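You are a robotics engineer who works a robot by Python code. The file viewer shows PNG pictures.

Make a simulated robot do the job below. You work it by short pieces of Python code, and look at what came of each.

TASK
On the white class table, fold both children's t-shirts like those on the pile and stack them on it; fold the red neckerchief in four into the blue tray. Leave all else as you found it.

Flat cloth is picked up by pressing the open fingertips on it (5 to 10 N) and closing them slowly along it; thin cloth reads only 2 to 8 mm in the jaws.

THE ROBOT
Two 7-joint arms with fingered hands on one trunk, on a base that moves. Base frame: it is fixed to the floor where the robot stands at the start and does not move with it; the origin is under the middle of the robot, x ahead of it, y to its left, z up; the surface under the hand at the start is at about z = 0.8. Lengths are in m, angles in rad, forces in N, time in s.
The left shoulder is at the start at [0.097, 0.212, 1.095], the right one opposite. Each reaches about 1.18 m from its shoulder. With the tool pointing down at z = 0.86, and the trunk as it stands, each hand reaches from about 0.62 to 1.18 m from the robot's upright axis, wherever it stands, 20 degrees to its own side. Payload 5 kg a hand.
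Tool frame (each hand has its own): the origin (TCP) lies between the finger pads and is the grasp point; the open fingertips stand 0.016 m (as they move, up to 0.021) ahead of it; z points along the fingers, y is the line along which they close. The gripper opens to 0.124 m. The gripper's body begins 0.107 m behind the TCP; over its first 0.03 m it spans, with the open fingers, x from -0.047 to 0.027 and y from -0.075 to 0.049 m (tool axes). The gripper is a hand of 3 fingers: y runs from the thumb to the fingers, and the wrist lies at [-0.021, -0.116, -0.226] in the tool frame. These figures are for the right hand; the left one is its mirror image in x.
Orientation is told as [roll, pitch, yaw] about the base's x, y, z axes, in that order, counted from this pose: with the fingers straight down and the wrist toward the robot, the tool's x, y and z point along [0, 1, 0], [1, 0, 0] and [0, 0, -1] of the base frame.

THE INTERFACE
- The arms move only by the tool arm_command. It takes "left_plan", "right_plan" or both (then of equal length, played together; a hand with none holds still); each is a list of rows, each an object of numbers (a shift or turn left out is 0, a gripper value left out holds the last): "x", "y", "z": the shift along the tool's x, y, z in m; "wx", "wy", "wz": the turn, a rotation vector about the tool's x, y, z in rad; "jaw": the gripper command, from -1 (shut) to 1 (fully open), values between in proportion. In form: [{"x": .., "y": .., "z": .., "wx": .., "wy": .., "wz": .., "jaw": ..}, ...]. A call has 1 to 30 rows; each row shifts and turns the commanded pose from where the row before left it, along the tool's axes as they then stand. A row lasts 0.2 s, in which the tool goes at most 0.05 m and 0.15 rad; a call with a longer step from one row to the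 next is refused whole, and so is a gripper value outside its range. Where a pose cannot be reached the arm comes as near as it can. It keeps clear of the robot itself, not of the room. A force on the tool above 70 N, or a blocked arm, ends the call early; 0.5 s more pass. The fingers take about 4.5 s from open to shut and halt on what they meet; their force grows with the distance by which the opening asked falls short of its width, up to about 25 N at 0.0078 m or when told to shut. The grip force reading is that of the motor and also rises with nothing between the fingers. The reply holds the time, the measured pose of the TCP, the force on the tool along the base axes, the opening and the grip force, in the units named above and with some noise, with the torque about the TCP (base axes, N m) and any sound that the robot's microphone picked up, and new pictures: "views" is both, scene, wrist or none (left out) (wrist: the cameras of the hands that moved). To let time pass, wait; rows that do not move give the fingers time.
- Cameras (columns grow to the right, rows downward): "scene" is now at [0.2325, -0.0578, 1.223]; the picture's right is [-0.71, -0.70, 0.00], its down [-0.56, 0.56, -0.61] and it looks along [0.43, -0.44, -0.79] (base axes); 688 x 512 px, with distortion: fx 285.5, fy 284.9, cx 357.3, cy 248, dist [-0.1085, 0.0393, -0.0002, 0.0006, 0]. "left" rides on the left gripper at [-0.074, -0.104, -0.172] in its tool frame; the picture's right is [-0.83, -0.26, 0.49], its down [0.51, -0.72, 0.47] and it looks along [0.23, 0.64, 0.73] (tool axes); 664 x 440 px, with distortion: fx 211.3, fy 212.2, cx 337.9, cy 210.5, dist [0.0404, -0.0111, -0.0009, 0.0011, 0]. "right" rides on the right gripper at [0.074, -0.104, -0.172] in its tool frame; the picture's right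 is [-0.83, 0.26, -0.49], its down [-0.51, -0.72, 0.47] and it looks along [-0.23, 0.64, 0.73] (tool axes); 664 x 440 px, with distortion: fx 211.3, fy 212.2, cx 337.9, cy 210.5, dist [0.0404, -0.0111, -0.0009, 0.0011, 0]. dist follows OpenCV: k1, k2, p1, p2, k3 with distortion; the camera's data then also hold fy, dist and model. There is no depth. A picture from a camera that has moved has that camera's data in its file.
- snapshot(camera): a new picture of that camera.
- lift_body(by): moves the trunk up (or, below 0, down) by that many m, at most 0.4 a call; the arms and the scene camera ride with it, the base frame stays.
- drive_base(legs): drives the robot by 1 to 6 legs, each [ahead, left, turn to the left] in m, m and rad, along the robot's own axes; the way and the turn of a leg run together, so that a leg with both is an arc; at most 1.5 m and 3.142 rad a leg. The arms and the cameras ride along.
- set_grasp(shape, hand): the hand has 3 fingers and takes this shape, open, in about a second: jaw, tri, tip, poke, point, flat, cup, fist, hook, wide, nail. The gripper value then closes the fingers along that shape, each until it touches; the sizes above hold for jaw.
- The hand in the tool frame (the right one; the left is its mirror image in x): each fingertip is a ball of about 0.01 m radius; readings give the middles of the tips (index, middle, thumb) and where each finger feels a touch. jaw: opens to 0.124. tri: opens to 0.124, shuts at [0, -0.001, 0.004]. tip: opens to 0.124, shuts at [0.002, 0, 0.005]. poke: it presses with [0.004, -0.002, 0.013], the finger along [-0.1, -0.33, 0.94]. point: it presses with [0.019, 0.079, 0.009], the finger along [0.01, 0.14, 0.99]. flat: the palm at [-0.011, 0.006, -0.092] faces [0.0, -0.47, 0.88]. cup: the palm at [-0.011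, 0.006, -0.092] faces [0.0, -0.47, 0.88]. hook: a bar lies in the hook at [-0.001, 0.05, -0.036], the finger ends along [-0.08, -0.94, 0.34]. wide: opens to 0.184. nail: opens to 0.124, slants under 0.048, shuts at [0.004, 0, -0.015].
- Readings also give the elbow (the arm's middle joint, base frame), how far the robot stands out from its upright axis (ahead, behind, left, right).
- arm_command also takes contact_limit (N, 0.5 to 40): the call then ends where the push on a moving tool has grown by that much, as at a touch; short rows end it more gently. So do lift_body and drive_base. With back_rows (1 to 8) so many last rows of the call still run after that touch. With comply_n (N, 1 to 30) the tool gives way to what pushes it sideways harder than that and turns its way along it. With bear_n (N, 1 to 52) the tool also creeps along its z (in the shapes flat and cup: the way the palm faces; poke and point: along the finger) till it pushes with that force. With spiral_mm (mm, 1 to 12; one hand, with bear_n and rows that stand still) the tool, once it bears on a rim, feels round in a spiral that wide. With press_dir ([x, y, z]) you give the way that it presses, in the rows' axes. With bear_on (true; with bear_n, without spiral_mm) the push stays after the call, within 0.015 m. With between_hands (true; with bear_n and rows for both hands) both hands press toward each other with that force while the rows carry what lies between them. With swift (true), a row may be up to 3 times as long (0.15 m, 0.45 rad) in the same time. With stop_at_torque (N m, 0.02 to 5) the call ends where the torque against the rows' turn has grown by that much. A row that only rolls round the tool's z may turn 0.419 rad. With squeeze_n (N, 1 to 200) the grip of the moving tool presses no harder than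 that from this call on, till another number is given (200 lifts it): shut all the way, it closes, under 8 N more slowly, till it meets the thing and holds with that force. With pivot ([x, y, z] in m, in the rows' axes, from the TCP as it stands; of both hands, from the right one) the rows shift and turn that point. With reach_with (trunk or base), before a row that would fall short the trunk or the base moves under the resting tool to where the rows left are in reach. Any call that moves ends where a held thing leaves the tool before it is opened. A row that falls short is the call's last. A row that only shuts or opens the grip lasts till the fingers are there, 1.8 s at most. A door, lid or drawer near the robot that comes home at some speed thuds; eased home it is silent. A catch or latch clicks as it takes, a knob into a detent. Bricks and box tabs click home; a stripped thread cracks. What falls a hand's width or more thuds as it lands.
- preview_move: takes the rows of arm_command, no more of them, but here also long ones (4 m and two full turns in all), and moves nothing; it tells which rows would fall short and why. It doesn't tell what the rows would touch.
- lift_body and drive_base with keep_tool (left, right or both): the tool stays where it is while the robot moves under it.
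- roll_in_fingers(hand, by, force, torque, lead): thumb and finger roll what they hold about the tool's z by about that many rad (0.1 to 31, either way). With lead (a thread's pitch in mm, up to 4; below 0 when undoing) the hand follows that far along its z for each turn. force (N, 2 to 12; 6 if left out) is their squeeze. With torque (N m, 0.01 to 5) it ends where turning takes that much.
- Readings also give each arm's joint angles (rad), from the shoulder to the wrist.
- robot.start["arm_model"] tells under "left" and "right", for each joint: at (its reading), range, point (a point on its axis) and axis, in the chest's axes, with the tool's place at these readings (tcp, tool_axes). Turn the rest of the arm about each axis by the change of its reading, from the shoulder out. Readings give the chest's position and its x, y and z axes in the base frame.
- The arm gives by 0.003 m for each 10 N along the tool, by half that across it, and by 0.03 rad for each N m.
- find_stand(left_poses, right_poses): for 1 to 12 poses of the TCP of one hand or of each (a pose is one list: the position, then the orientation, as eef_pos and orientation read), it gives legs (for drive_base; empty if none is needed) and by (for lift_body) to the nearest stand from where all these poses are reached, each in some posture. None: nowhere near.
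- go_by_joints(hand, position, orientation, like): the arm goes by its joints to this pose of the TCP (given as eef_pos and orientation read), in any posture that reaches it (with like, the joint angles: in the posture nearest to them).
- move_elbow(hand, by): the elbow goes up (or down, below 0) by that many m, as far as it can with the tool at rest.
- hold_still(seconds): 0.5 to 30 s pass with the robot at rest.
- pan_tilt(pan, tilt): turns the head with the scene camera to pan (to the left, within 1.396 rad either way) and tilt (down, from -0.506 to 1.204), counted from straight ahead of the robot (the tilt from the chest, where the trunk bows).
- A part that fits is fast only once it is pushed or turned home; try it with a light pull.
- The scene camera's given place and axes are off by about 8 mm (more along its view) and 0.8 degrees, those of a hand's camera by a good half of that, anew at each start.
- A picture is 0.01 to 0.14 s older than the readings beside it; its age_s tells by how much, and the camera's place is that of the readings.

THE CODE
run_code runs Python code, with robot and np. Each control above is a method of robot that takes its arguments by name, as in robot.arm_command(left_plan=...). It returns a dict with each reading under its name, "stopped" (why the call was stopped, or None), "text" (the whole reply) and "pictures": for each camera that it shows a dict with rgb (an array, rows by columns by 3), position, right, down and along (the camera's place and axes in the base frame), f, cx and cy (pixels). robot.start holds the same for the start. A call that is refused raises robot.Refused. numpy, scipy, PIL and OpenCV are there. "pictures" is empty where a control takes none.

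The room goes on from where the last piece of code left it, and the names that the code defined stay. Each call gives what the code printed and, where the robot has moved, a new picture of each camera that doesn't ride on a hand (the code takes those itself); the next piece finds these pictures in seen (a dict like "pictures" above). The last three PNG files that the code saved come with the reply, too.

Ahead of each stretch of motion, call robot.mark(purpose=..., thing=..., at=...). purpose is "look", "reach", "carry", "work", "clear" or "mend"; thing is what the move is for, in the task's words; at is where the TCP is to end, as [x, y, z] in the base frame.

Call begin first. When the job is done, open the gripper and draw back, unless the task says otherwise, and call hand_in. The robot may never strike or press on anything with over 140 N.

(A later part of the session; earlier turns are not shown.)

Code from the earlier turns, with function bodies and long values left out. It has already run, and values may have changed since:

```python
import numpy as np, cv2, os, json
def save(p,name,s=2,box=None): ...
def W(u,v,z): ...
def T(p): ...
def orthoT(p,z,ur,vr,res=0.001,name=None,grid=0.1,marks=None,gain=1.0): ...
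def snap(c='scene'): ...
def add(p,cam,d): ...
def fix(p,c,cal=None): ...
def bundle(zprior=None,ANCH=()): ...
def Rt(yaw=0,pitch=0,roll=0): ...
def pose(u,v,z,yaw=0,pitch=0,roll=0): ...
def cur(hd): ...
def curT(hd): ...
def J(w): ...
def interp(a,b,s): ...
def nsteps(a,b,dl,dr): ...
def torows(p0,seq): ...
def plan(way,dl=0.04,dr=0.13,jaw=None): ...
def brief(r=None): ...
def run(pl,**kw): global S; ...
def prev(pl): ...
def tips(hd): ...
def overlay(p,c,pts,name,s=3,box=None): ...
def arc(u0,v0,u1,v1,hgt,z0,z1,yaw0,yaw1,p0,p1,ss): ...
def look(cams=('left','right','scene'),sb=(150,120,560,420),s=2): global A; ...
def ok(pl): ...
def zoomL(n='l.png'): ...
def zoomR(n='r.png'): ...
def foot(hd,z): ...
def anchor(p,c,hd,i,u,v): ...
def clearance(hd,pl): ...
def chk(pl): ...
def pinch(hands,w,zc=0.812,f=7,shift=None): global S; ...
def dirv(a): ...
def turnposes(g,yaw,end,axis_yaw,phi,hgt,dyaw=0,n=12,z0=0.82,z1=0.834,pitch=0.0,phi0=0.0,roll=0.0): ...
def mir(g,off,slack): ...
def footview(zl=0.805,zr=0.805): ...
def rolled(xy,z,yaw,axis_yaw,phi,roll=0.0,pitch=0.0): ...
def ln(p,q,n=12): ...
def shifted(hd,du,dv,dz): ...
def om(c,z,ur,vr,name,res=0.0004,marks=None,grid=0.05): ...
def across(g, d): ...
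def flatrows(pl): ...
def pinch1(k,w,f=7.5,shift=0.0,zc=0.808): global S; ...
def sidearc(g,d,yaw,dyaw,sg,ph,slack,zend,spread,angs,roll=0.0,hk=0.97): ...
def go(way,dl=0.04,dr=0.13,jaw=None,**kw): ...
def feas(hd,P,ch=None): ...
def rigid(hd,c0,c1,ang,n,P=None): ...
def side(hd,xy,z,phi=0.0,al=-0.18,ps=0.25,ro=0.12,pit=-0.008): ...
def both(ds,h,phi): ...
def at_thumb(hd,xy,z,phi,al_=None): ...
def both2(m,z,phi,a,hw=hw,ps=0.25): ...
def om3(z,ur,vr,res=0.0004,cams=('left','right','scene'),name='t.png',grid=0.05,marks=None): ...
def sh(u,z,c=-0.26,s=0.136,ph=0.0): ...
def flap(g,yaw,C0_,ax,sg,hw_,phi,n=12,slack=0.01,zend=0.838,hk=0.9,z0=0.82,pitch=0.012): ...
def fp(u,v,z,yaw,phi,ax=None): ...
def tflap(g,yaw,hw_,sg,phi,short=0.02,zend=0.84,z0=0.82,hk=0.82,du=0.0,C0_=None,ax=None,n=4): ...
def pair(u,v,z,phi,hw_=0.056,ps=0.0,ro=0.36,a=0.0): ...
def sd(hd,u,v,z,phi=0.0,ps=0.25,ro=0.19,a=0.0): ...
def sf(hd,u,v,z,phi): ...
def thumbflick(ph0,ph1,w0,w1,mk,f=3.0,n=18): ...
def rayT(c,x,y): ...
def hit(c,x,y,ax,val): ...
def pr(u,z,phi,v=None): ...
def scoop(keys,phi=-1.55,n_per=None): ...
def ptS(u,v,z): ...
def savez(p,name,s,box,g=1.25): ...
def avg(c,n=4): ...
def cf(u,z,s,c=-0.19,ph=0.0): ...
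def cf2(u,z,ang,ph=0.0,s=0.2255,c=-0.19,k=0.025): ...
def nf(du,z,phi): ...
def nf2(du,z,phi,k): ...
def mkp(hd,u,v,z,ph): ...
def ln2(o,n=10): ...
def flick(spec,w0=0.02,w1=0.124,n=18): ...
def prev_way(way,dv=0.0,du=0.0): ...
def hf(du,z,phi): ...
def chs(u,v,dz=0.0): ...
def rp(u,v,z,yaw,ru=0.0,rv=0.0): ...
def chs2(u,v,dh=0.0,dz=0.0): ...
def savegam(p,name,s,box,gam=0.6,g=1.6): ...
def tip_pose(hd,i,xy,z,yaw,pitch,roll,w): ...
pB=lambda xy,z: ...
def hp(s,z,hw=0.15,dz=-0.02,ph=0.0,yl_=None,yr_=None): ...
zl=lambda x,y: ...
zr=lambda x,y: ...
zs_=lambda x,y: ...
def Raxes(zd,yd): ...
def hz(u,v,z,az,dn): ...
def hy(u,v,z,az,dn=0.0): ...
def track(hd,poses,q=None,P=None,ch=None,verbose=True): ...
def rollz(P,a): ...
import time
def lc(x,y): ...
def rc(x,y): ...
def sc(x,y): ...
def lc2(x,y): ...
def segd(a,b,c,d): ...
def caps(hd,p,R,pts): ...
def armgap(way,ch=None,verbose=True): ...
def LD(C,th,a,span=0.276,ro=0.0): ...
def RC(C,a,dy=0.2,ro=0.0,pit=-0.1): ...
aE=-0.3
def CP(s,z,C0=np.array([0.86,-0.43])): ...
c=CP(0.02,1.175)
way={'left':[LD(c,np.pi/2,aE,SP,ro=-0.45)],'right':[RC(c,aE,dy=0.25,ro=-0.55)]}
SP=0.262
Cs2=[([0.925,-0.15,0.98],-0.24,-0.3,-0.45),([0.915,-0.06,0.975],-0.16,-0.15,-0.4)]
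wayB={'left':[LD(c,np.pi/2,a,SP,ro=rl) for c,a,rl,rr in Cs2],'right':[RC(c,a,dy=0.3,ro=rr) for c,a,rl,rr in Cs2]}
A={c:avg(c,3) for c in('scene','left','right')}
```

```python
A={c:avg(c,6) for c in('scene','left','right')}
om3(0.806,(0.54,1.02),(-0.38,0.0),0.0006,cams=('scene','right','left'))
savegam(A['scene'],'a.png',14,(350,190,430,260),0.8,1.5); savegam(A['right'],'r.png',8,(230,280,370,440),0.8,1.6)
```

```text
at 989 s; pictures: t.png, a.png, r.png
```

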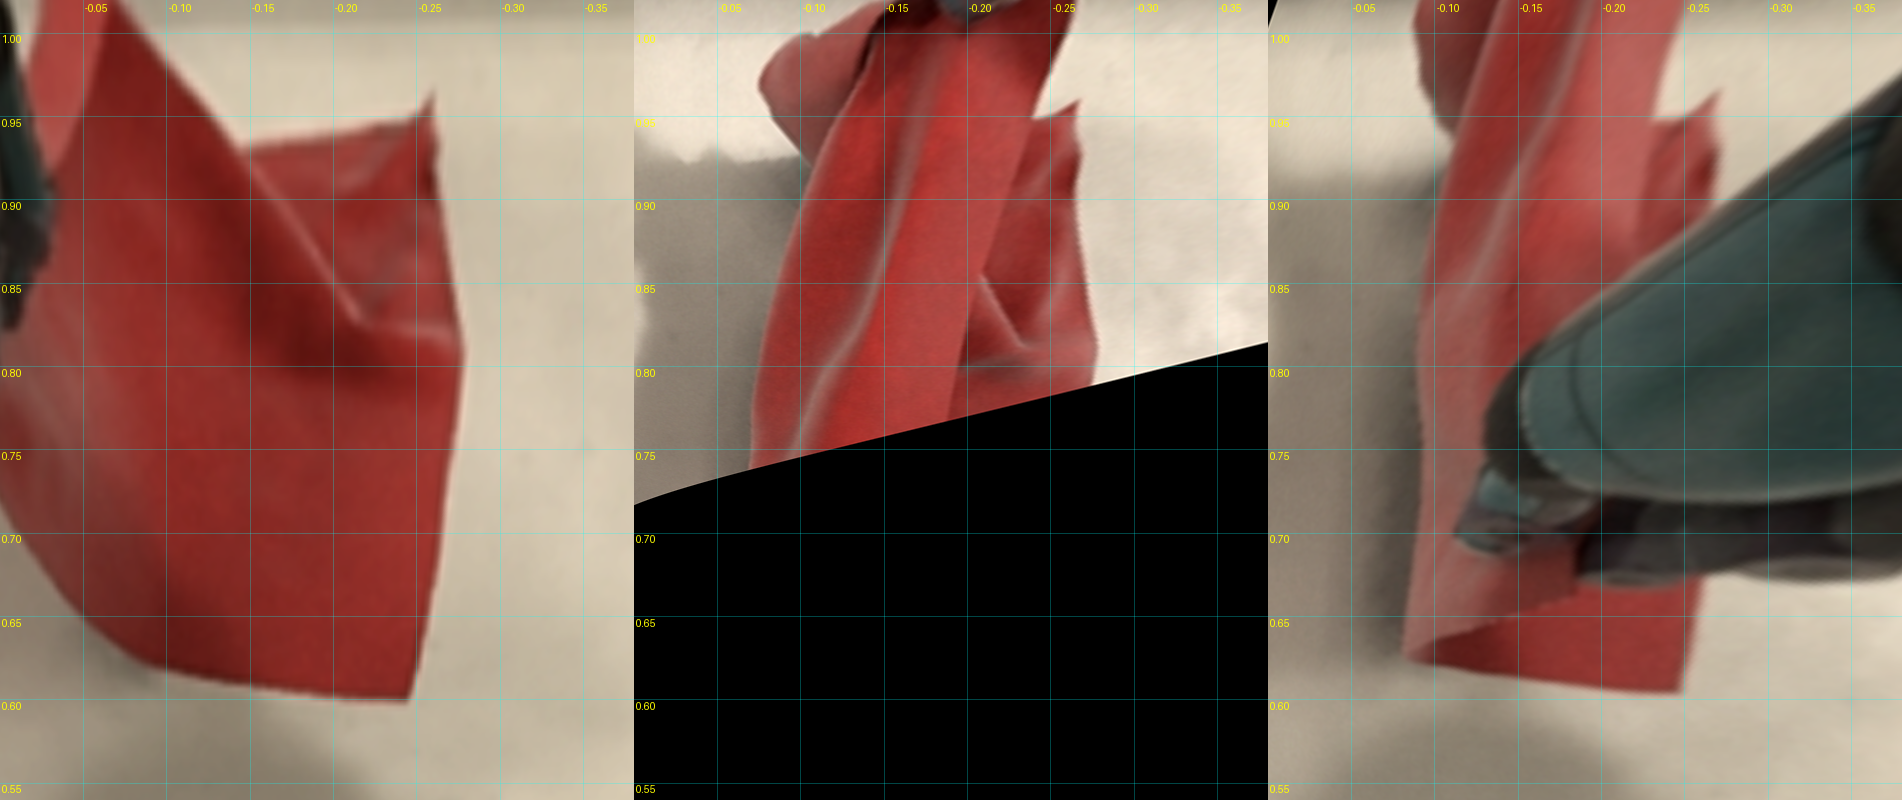

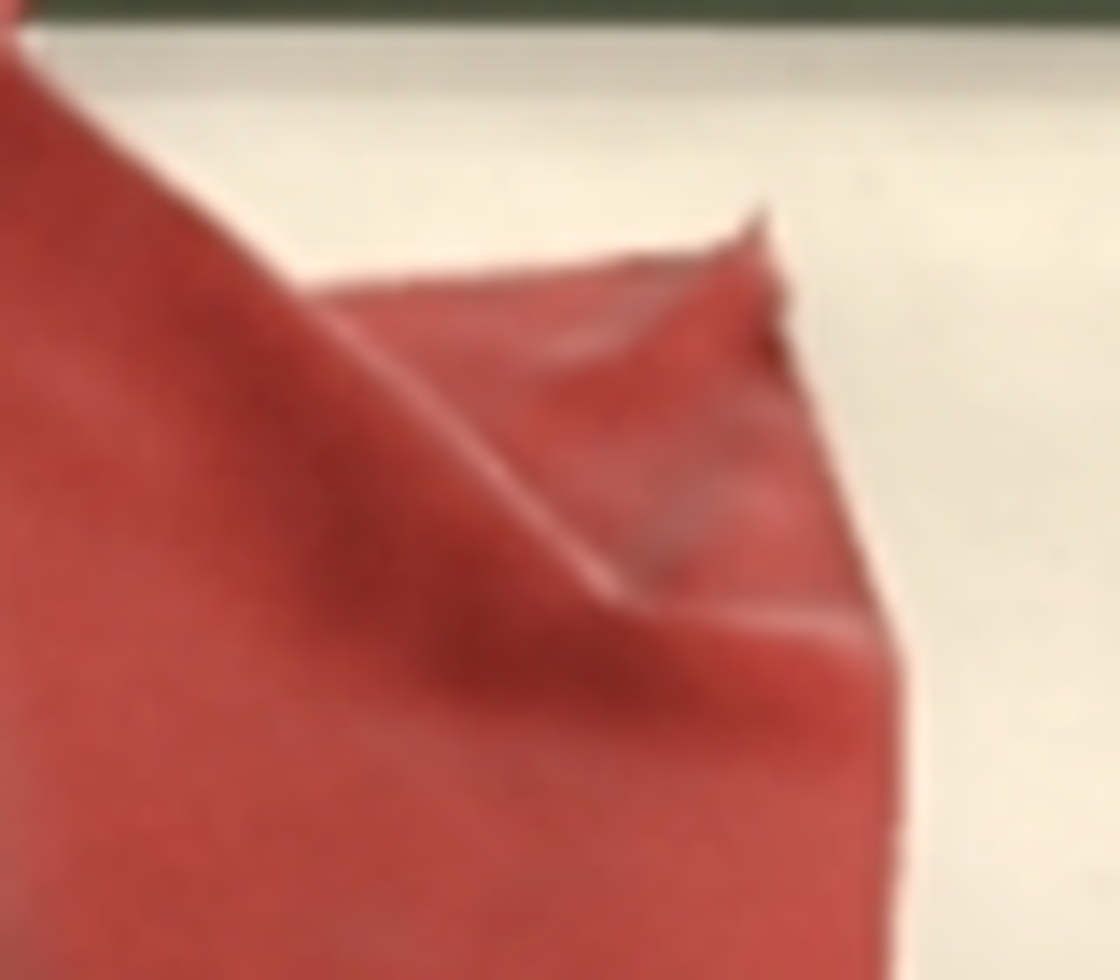

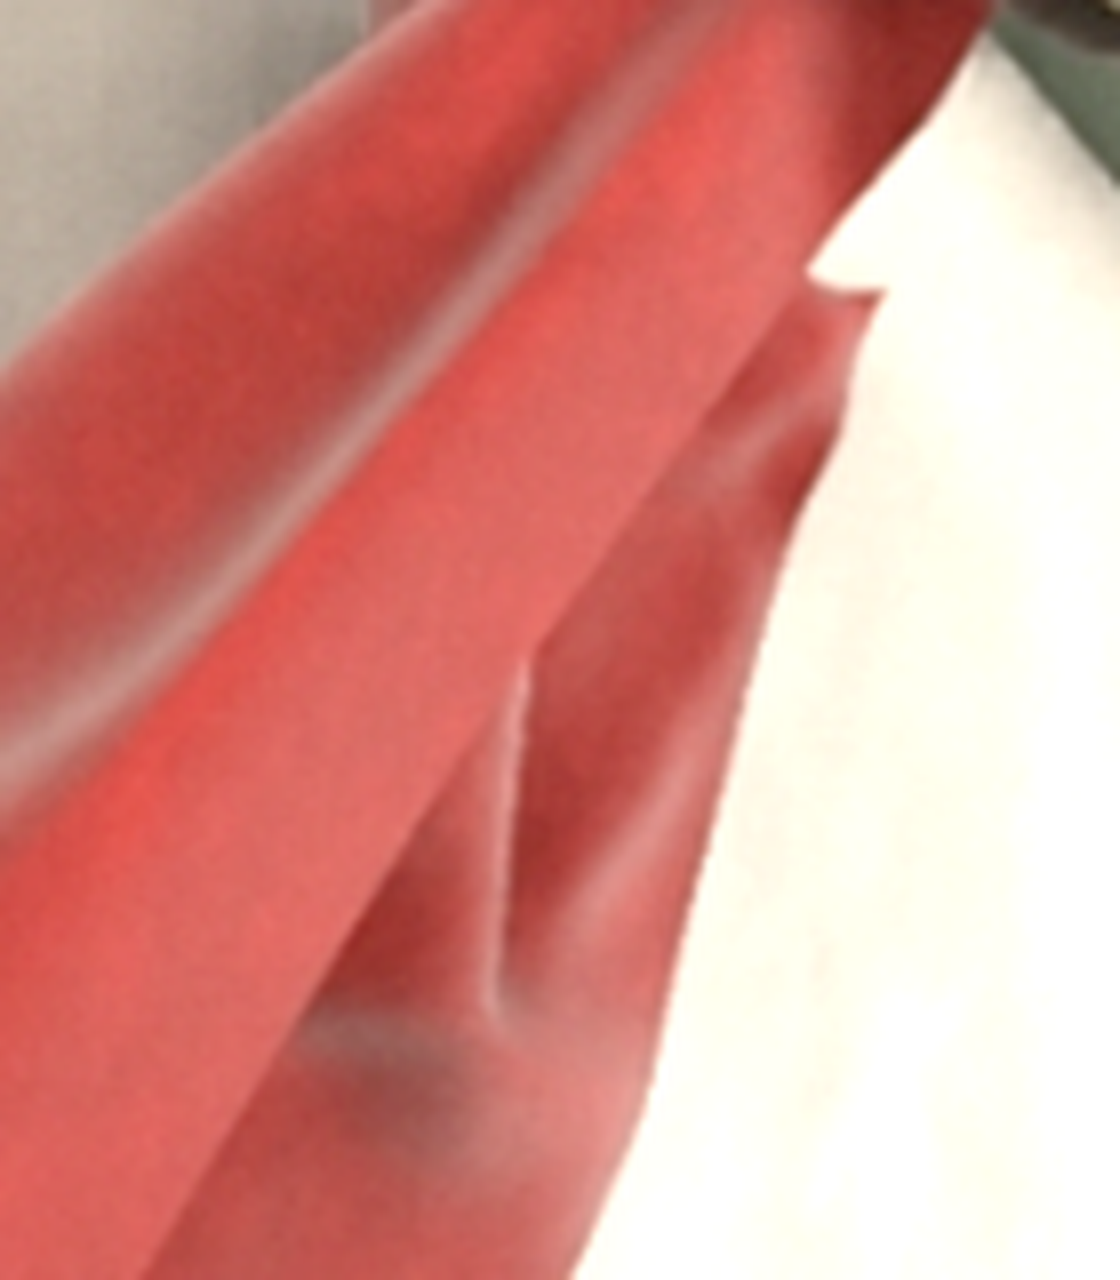

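```python
aF=-0.155; eF=dirv(aF); nF=dirv(aF+np.pi/2); Acor=np.array([0.60,-0.245])
def CF(s,z,ee=0.028): return [*(Acor+(ee+SP)*eF+s*nF),z]
steps=[(0.175,0.98,-0.1,-0.25,0.3),(0.105,0.93,0.1,-0.05,0.25),(0.055,0.87,0.3,0.1,0.2),(0.03,0.84,0.42,0.15,0.15)]
wayC={'left':[LD(CF(s,z),np.pi/2,aF,SP,ro=rl) for s,z,rl,rr,dy in steps],'right':[RC(CF(s,z),aF,dy=dy,ro=rr,pit=-0.08) for s,z,rl,rr,dy in steps]}
armgap(wayC); print(prev_way(wayC)); print([np.round(CF(s,z),3) for s,z,*_ in steps])
```

```text
0 (0.051, 'wrist', 'cam') {'left': 0, 'right': 0} L [ 1.3  0.7 -1.   1.7  1.7 -1.3 -0.9] R [ 1.6  0.3 -1.3  1.3  0.6 -1.3  0.8]
1 (0.054, 'wrist', 'cam') {'left': 0, 'right': 0} L [ 1.3  0.5 -1.1  1.7  1.4 -1.3 -0.7] R [ 1.4  0.5 -1.2  1.5  0.6 -1.2  0.9]
2 (0.051, 'wrist', 'cam') {'left': 0, 'right': 0} L [ 1.4  0.4 -1.3  1.6  1.3 -1.4 -0.6] R [ 1.3  0.6 -1.2  1.5  0.6 -1.   0.9]
3 (0.039, 'wrist', 'wrist') {'left': 0, 'right': 0} L [ 1.4  0.3 -1.4  1.6  1.2 -1.4 -0.5] R [ 1.3  0.6 -1.2  1.5  0.6 -0.9  1. ]
every row is in reach
[array([ 0.914, -0.117,  0.98 ]), array([ 0.903, -0.186,  0.93 ]), array([ 0.895, -0.235,  0.87 ]), array([ 0.891, -0.26 ,  0.84 ])]
at 989 s; pictures: scene
```

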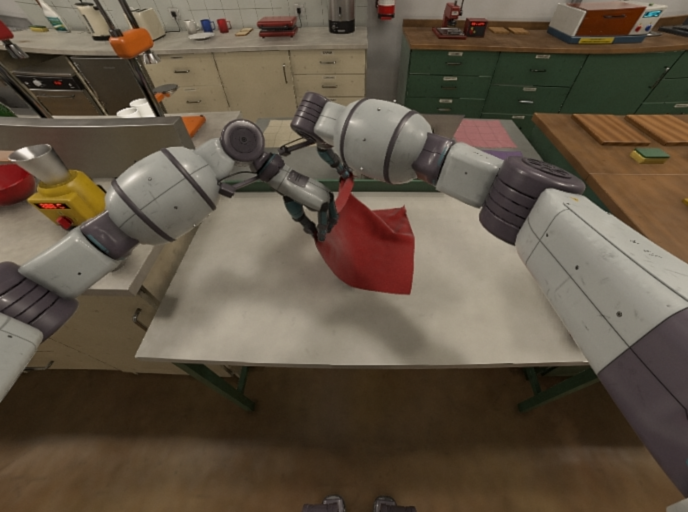

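```python
robot.mark(purpose='work',thing='red neckerchief',at=list(map(float,W(*CF(0.03,0.84)))))
go({k:v[:3] for k,v in wayC.items()},dl=0.02,dr=0.08)
A={c:avg(c,4) for c in('scene','left','right')}
om3(0.808,(0.54,1.02),(-0.38,0.0),0.0006,cams=('scene','right','left'))
savegam(A['scene'],'a.png',6,(290,140,480,325),0.7,1.4)
```

```text
reach True {'left': (0.131, 'elbow', 'mug', 2), 'right': (0.11, 'elbow', 'pile', 11)}
t 992.6 stopped None
  left [ 0.6363 -0.1961  0.8713 -1.724   0.297   0.004 ] F [0.8, 0.2, -0.5] w 0.0 g 24.6 elb [0.46 0.24 1.1 ]
  right [ 0.8946 -0.2362  0.8703  0.033  -0.096   0.094 ] F [0.2, 0.3, 0.1] w 0.0 g 25.0 elb [ 0.42 -0.57  1.1 ]
at 993 s; pictures: scene, t.png, a.png
```

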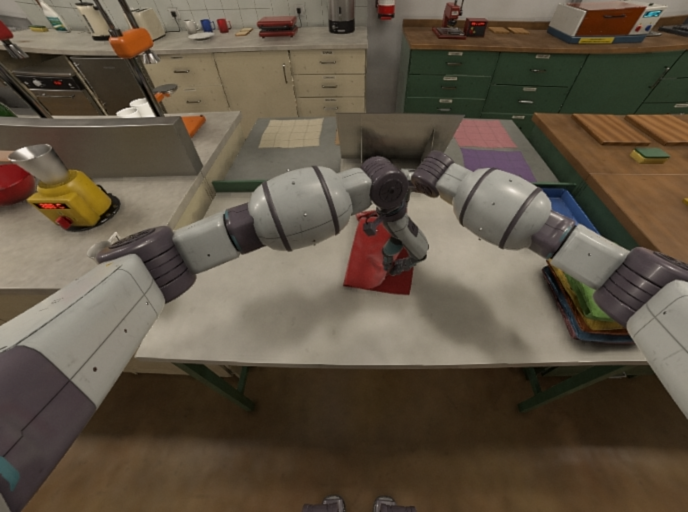

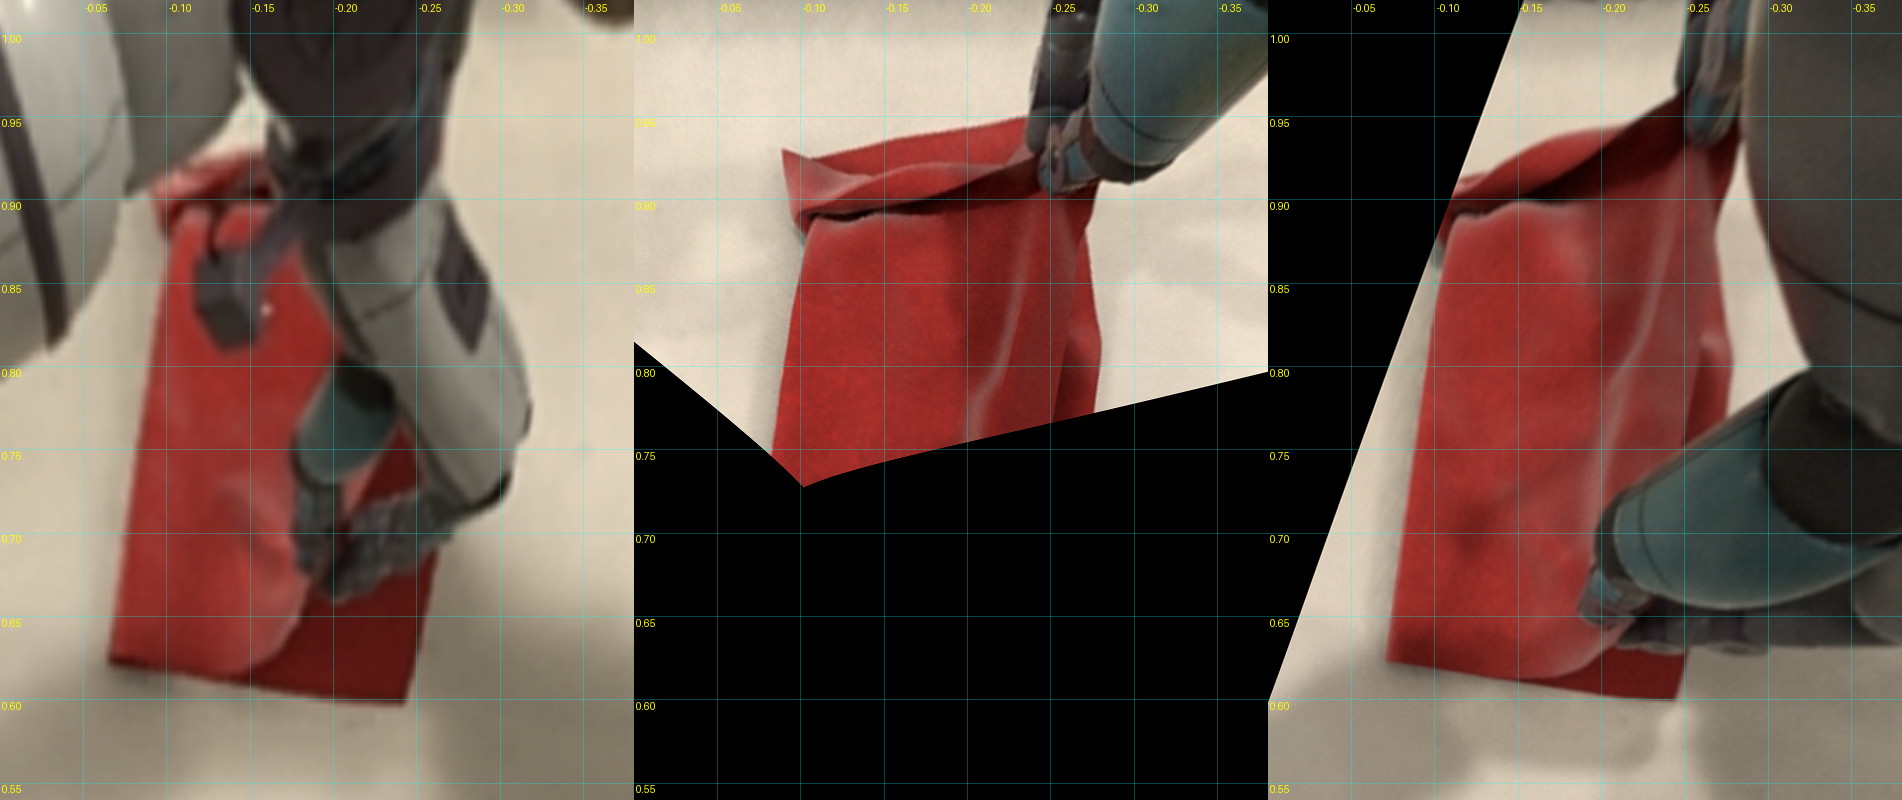

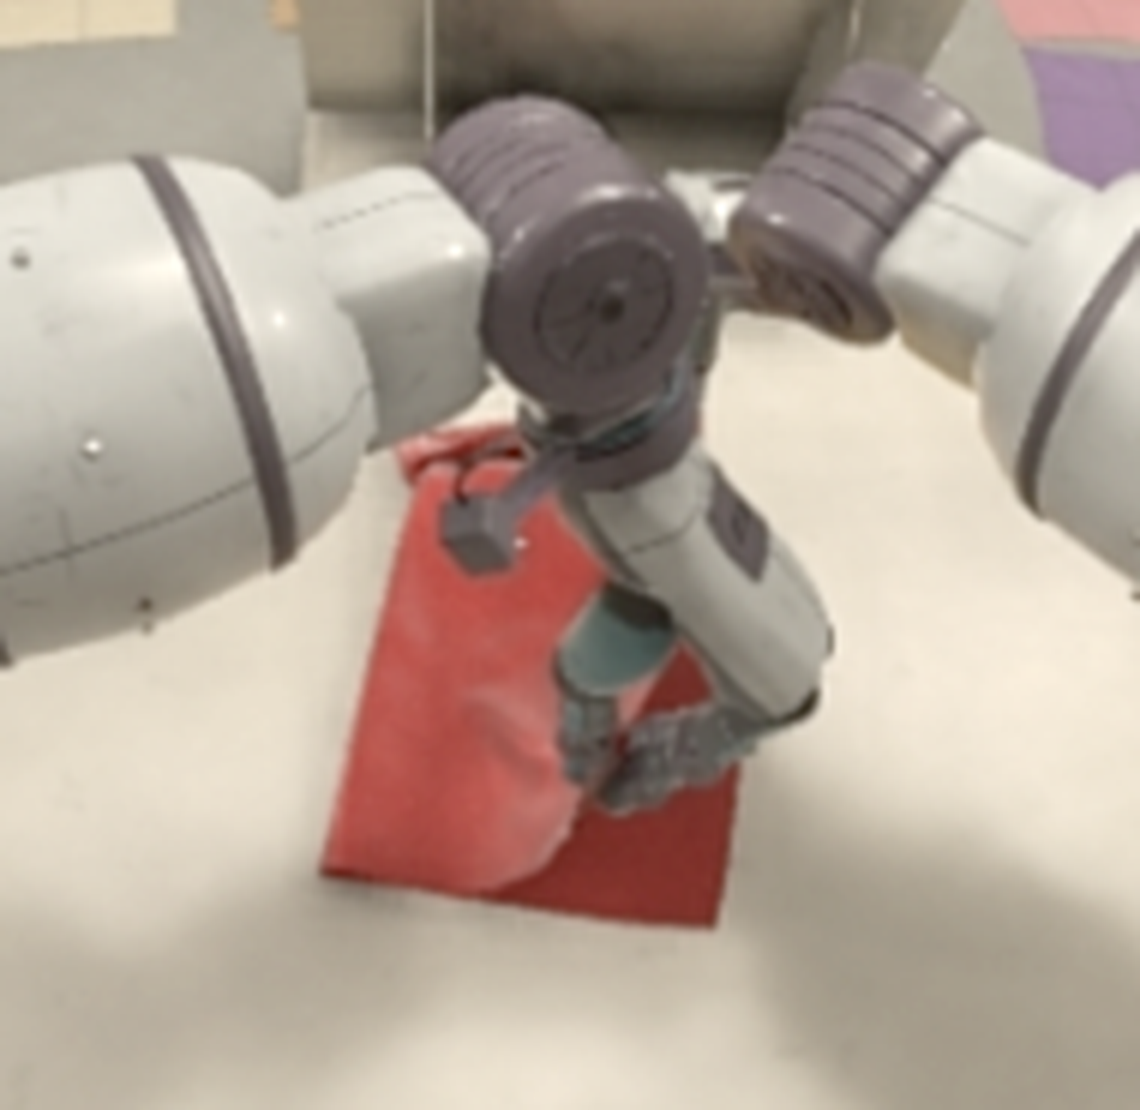

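```python
way={'left':[LD(CF(0.03,0.835,0.026),np.pi/2,aF,SP,ro=0.42)],'right':[RC(CF(0.03,0.832,0.028),aF,dy=0.15,ro=0.1,pit=-0.03)]}
armgap(way)
go(way,dl=0.012,dr=0.06)
A={c:avg(c,4) for c in('scene','left','right')}
om3(0.812,(0.54,1.02),(-0.38,0.0),0.0006,cams=('scene','right','left'))
save(A['left'],'l.png',2); save(A['right'],'r.png',2); print(tips('left'),tips('right'))
```

```text
0 (0.041, 'wrist', 'wrist') {'left': 0, 'right': 0} L [ 1.4  0.3 -1.4  1.6  1.2 -1.4 -0.5] R [ 1.3  0.6 -1.2  1.4  0.6 -1.   0.9]
reach True {'left': (0.11, 'palm', 'table', 3), 'right': (0.1, 'elbow', 'pile', 3)}
t 994.0 stopped None
  left [ 0.6303 -0.2195  0.8346 -1.725   0.419   0.    ] F [0.9, -0.3, -0.2] w 0.0 g 24.6 elb [0.47 0.2  1.09]
  right [ 0.8907 -0.2605  0.8327 -0.007  -0.045   0.1   ] F [1.0, 0.2, 0.4] w 0.0 g 24.4 elb [ 0.42 -0.57  1.1 ]
[[ 0.6224 -0.22    0.829 ]
 [ 0.6447 -0.2199  0.831 ]
 [ 0.6317 -0.2084  0.8344]] [[ 0.8962 -0.2565  0.8275]
 [ 0.8951 -0.2769  0.8253]
 [ 0.8808 -0.2635  0.8275]]
at 994 s; pictures: scene, t.png, l.png, r.png
```

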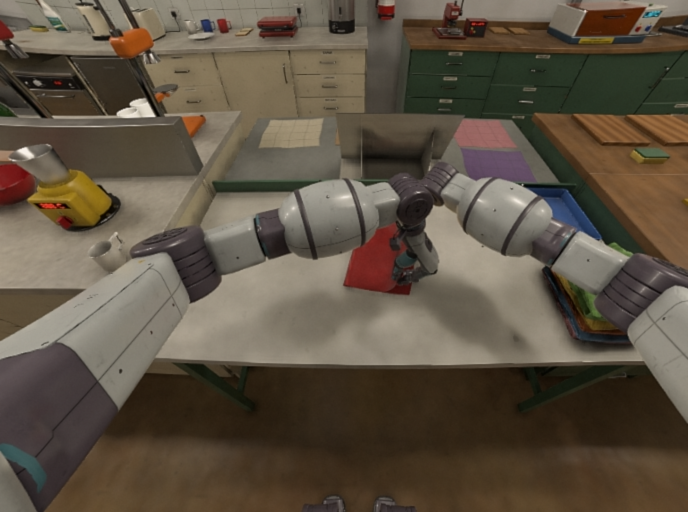

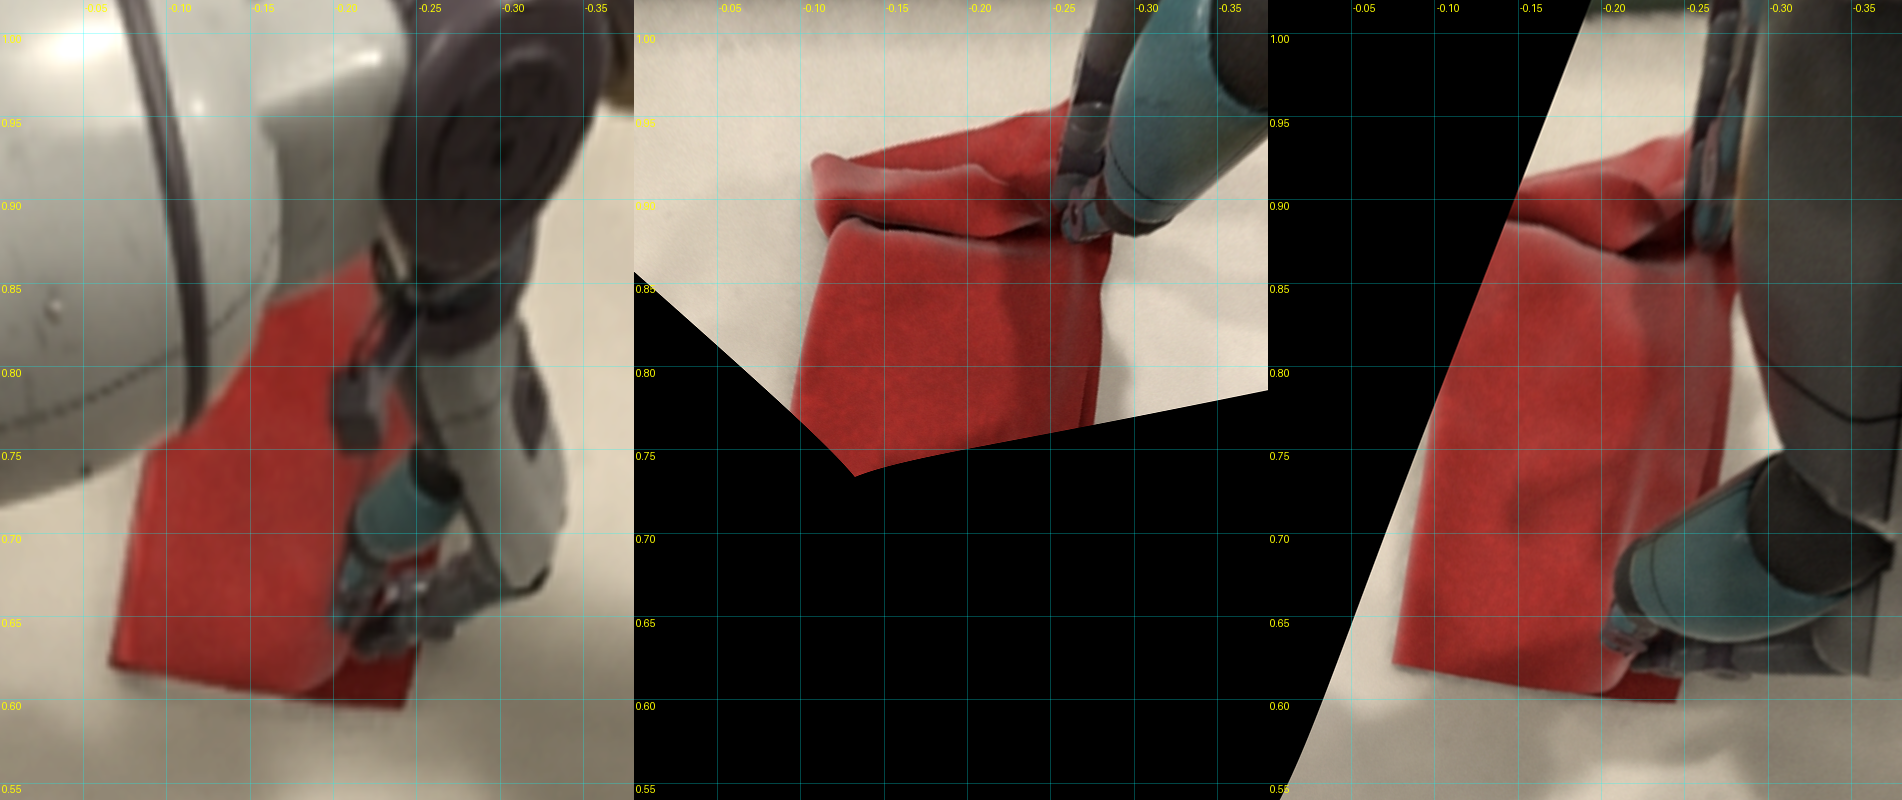

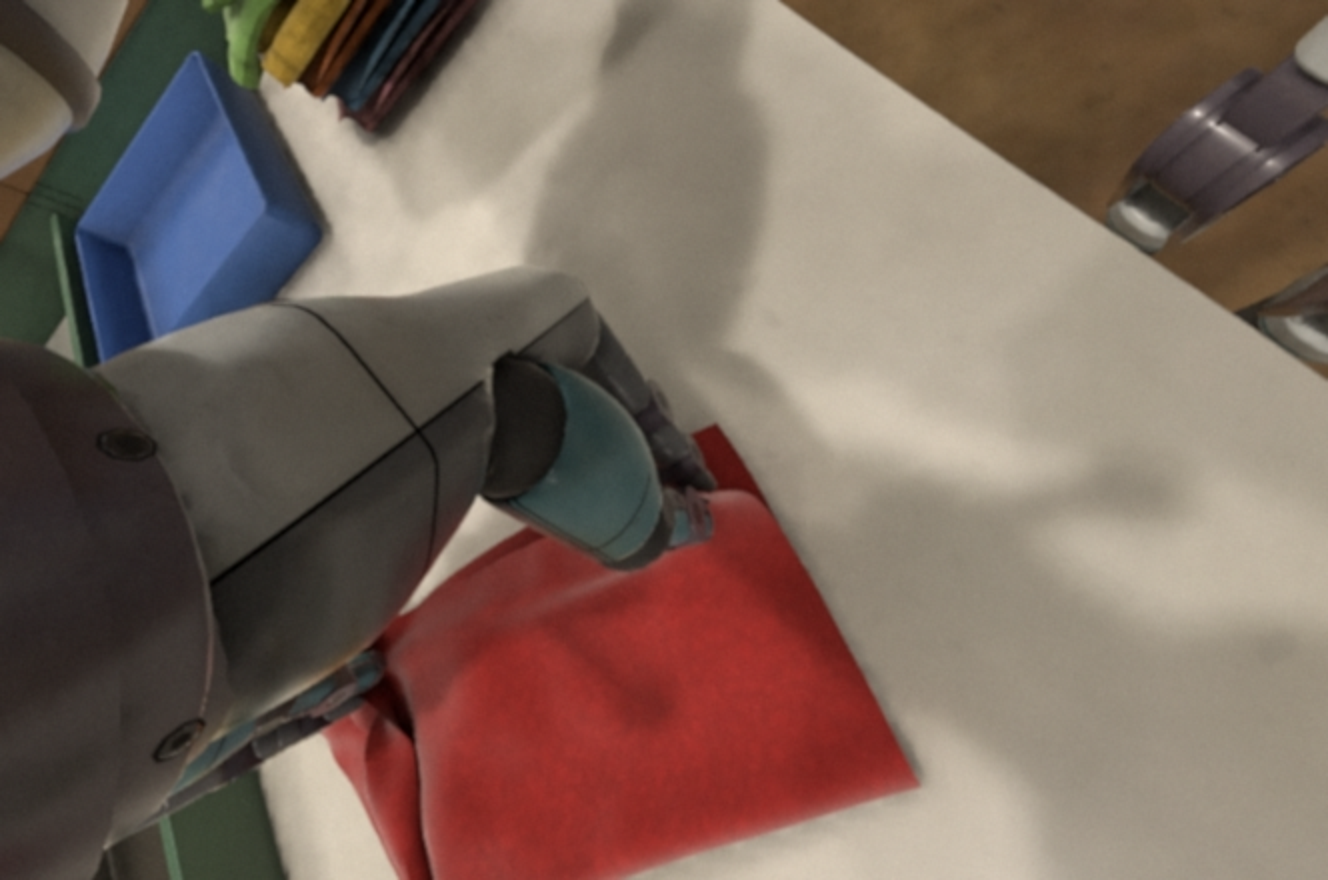

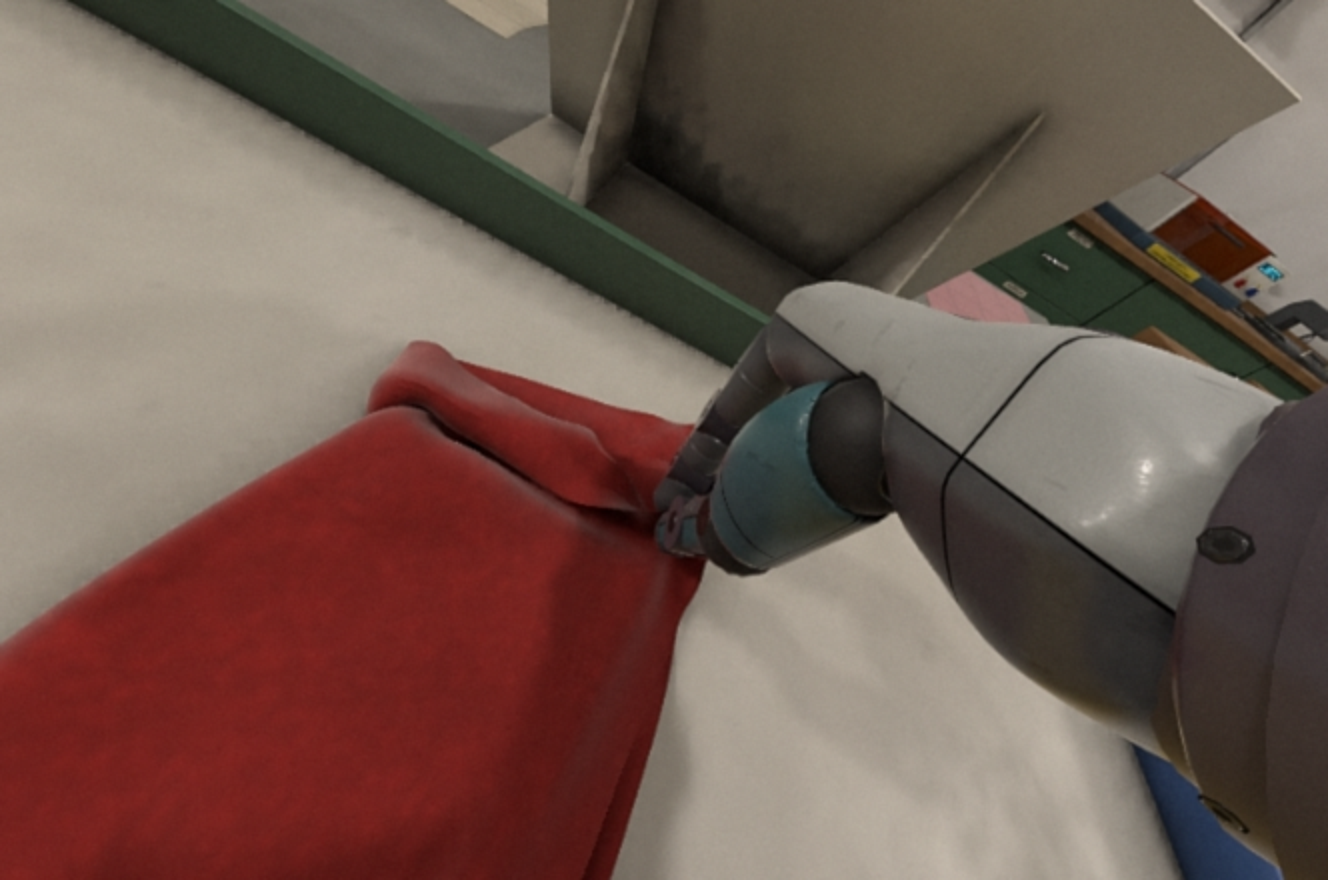

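```python
pl_,Rl=cur('left'); pr0,Rr=cur('right')
def LQ(s,z,ro): return LD(CF(s,z,0.026),np.pi/2,aF,SP,ro=ro)
way={'left':[LQ(0.027,0.833,0.42),LQ(0.024,0.832,0.41),LQ(0.021,0.831,0.40),LQ(0.018,0.831,0.38),LQ(0.015,0.831,0.36),LQ(-0.025,0.833,0.2),LQ(-0.035,0.89,0.0)],
     'right':[(pr0+W(0.003*i,0,0),Rr) for i in range(1,6)]+[(pr0+W(0.035,0,0.008),Rr),(pr0+W(0.035,0.01,0.07),Rr)]}
armgap(way)
robot.mark(purpose='clear',thing='red neckerchief',at=list(map(float,way['left'][-1][0])))
go(way,dl=[0.004]*5+[0.012,0.02],dr=0.08,jaw={'left':J(0.026),'right':J(0.03)})
A={c:avg(c,4) for c in('scene','left','right')}
om3(0.81,(0.54,1.02),(-0.38,0.0),0.0006,cams=('scene','right','left'))
save(A['left'],'l.png',2); save(A['right'],'r.png',2)
```

```text
0 (0.041, 'wrist', 'wrist') {'left': 0, 'right': 0} L [ 1.4  0.3 -1.4  1.6  1.2 -1.4 -0.5] R [ 1.3  0.6 -1.2  1.4  0.6 -1.   0.9]
1 (0.043, 'wrist', 'wrist') {'left': 0, 'right': 0} L [ 1.4  0.3 -1.4  1.6  1.2 -1.4 -0.5] R [ 1.3  0.6 -1.2  1.4  0.6 -0.9  0.9]
2 (0.045, 'wrist', 'wrist') {'left': 0, 'right': 0} L [ 1.3  0.3 -1.4  1.6  1.2 -1.4 -0.5] R [ 1.3  0.6 -1.2  1.4  0.6 -0.9  0.9]
3 (0.048, 'wrist', 'wrist') {'left': 0, 'right': 0} L [ 1.3  0.3 -1.4  1.6  1.2 -1.4 -0.5] R [ 1.3  0.6 -1.2  1.4  0.6 -0.9  0.9]
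4 (0.05, 'palm', 'fore') {'left': 0, 'right': 0} L [ 1.3  0.3 -1.4  1.6  1.2 -1.4 -0.5] R [ 1.3  0.6 -1.2  1.4  0.6 -0.9  0.9]
5 (0.043, 'palm', 'fore') {'left': 0, 'right': 0} L [ 1.3  0.3 -1.3  1.6  1.2 -1.3 -0.6] R [ 1.3  0.6 -1.2  1.3  0.7 -0.9  0.9]
6 (0.048, 'palm', 'fore') {'left': 0, 'right': 0} L [ 1.3  0.3 -1.2  1.6  1.3 -1.2 -0.6] R [ 1.4  0.6 -1.2  1.4  0.7 -1.   0.9]
reach True {'left': (0.107, 'palm', 'table', 2), 'right': (0.103, 'elbow', 'pile', 0)}
t 997.3 stopped None
  left [ 0.6204 -0.2833  0.8896 -1.725   0.002  -0.002 ] F [0.4, -0.4, -0.8] w 0.0281 g 0.1 elb [0.45 0.21 1.06]
  right [ 0.9257 -0.2511  0.9022 -0.007  -0.047   0.097 ] F [0.5, -0.1, 0.7] w 0.0312 g 0.1 elb [ 0.44 -0.56  1.13]
at 997 s; pictures: scene, t.png, l.png, r.png
```

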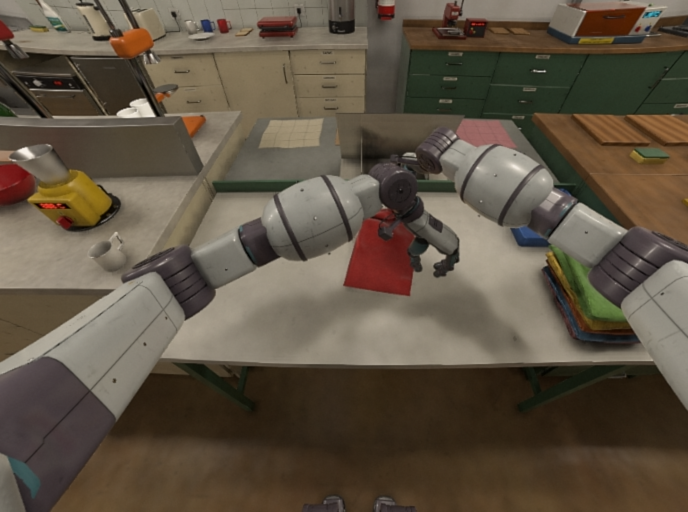

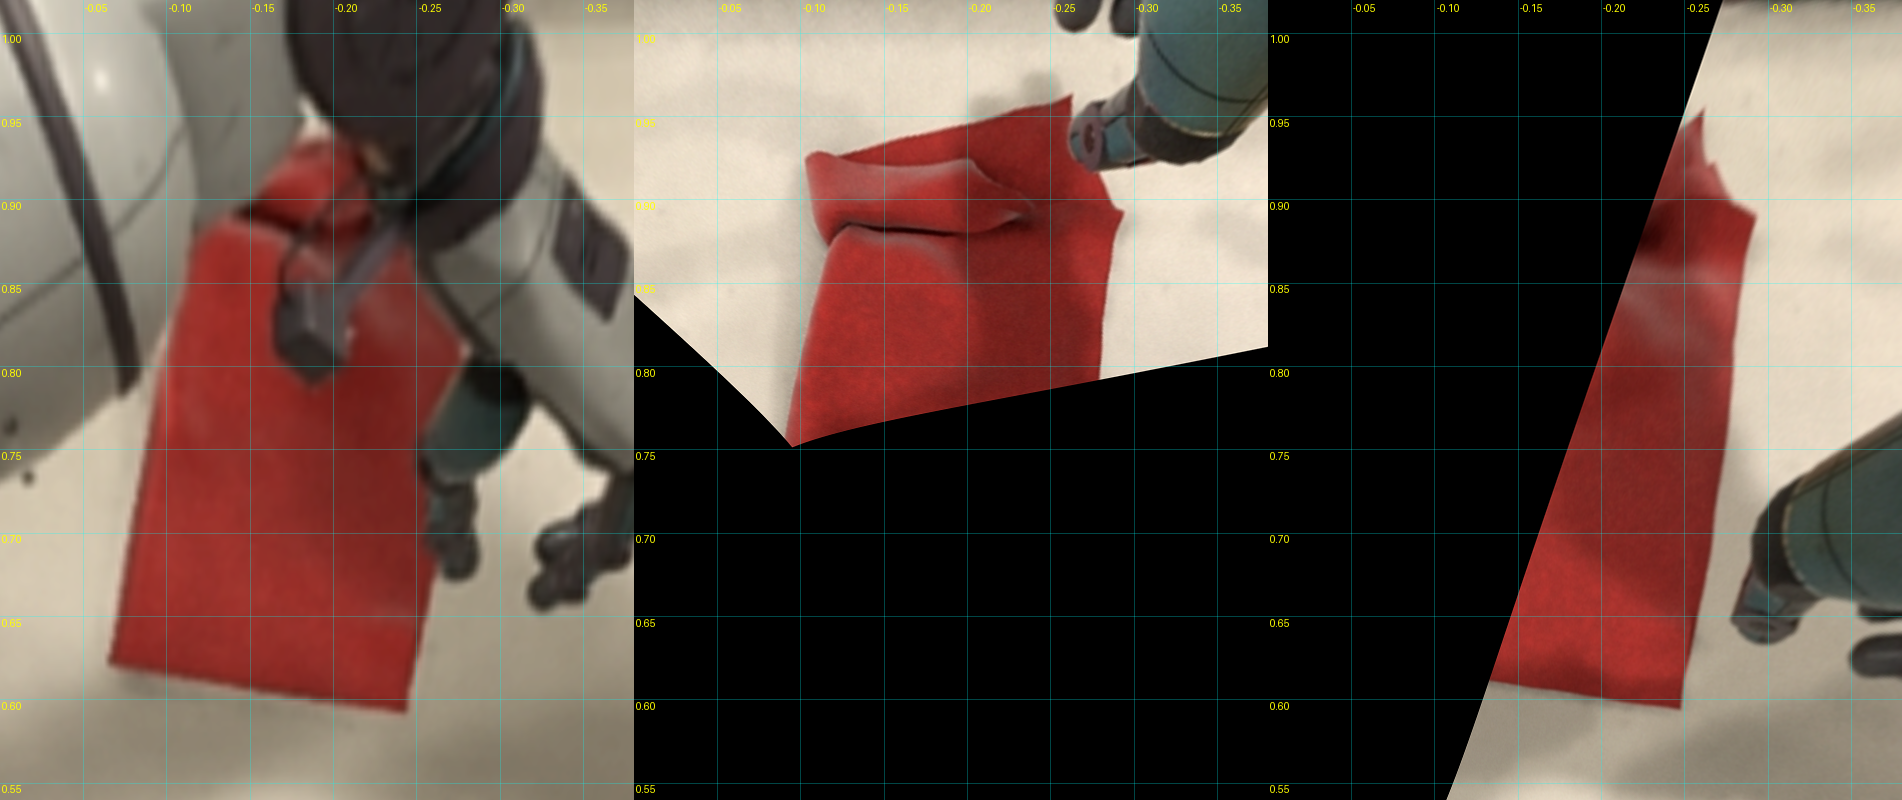

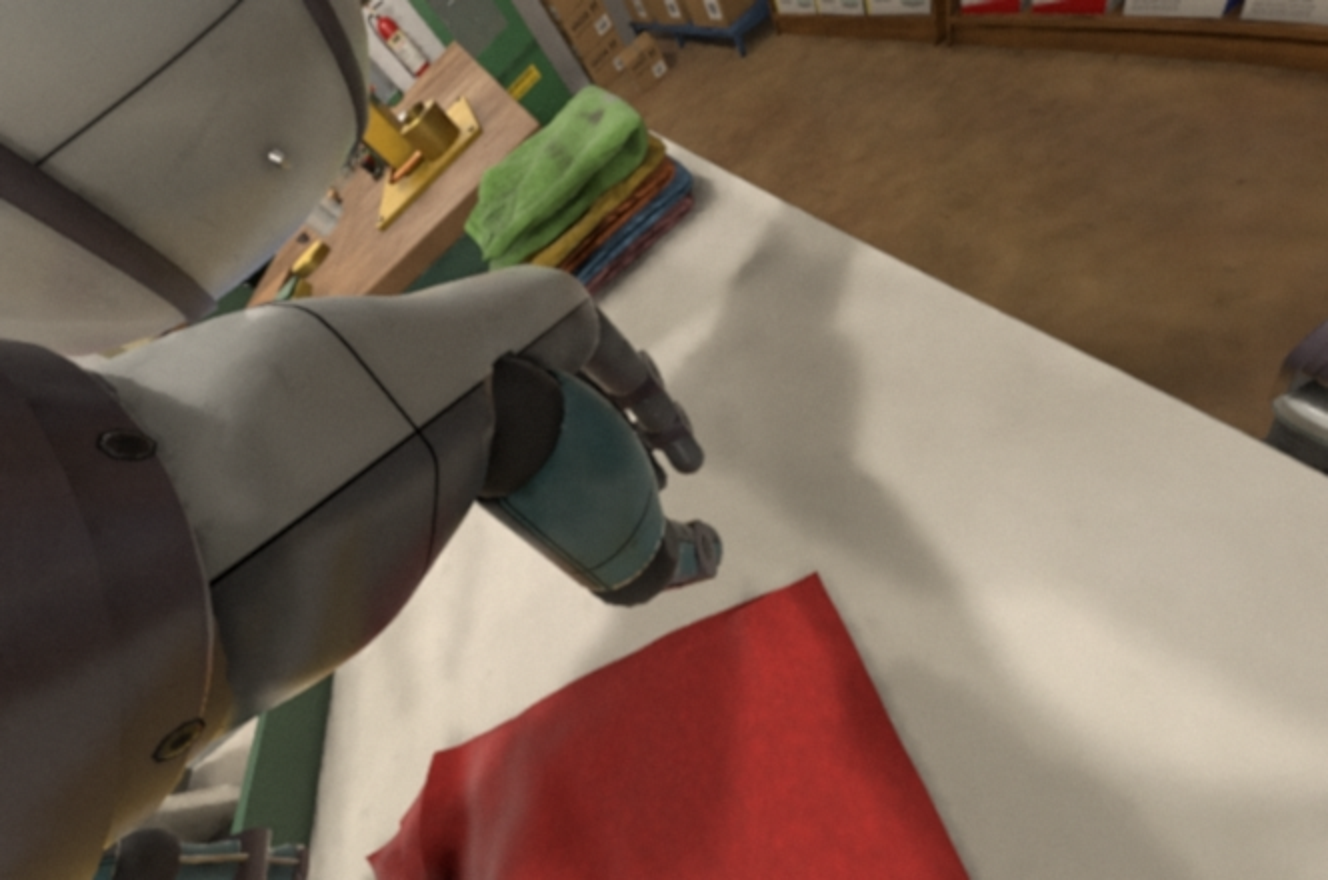

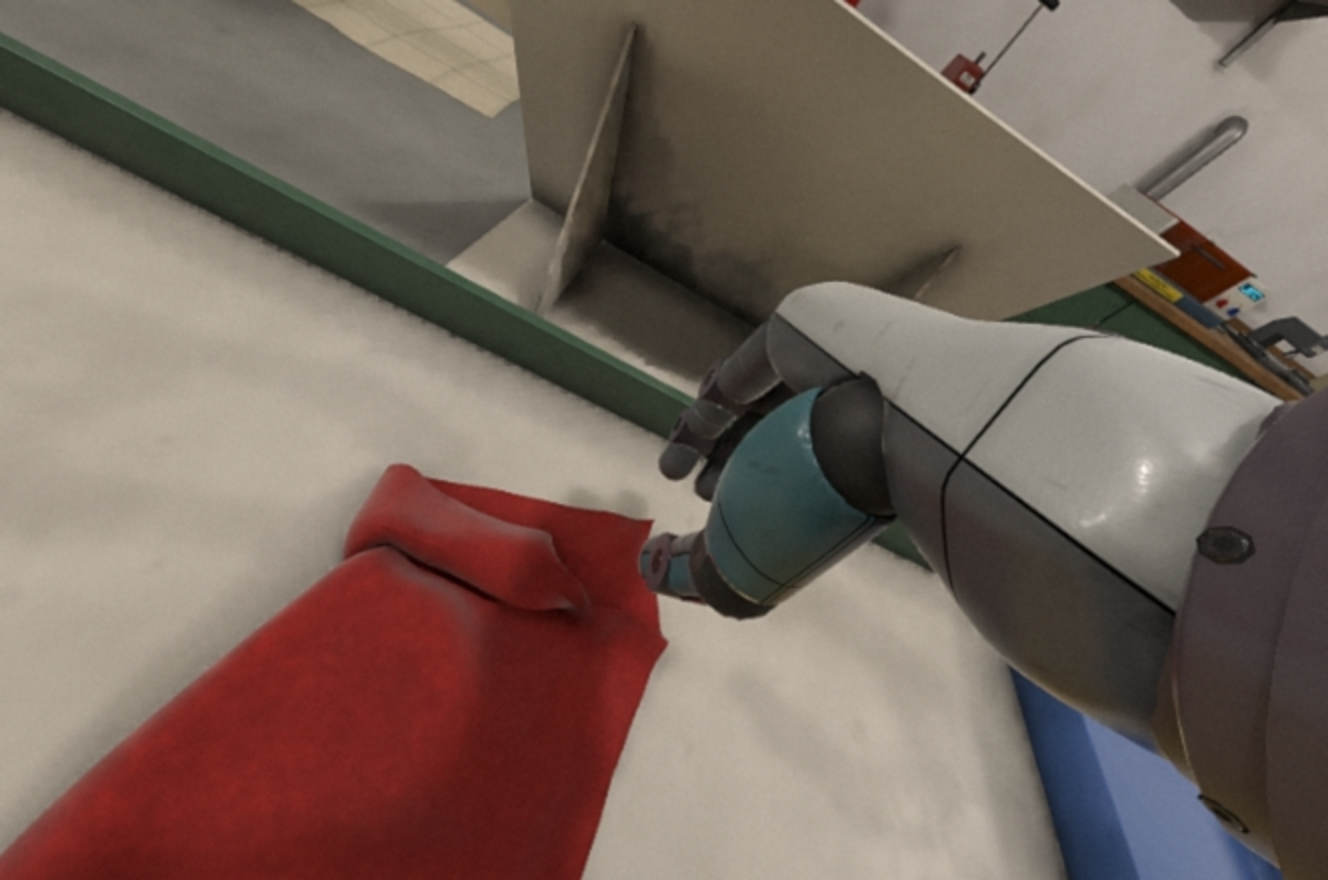

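```python
A={c:avg(c,10) for c in('scene','left','right')}
savegam(A['right'],'r.png',10,(160,215,350,360),0.75,2.0)
savegam(A['left'],'l.png',10,(160,360,290,440),0.75,1.6)
om3(0.812,(0.80,1.0),(-0.32,-0.06),0.0002,cams=('right',),grid=0.02)
```

```text
at 997 s; pictures: r.png, l.png, t.png
```

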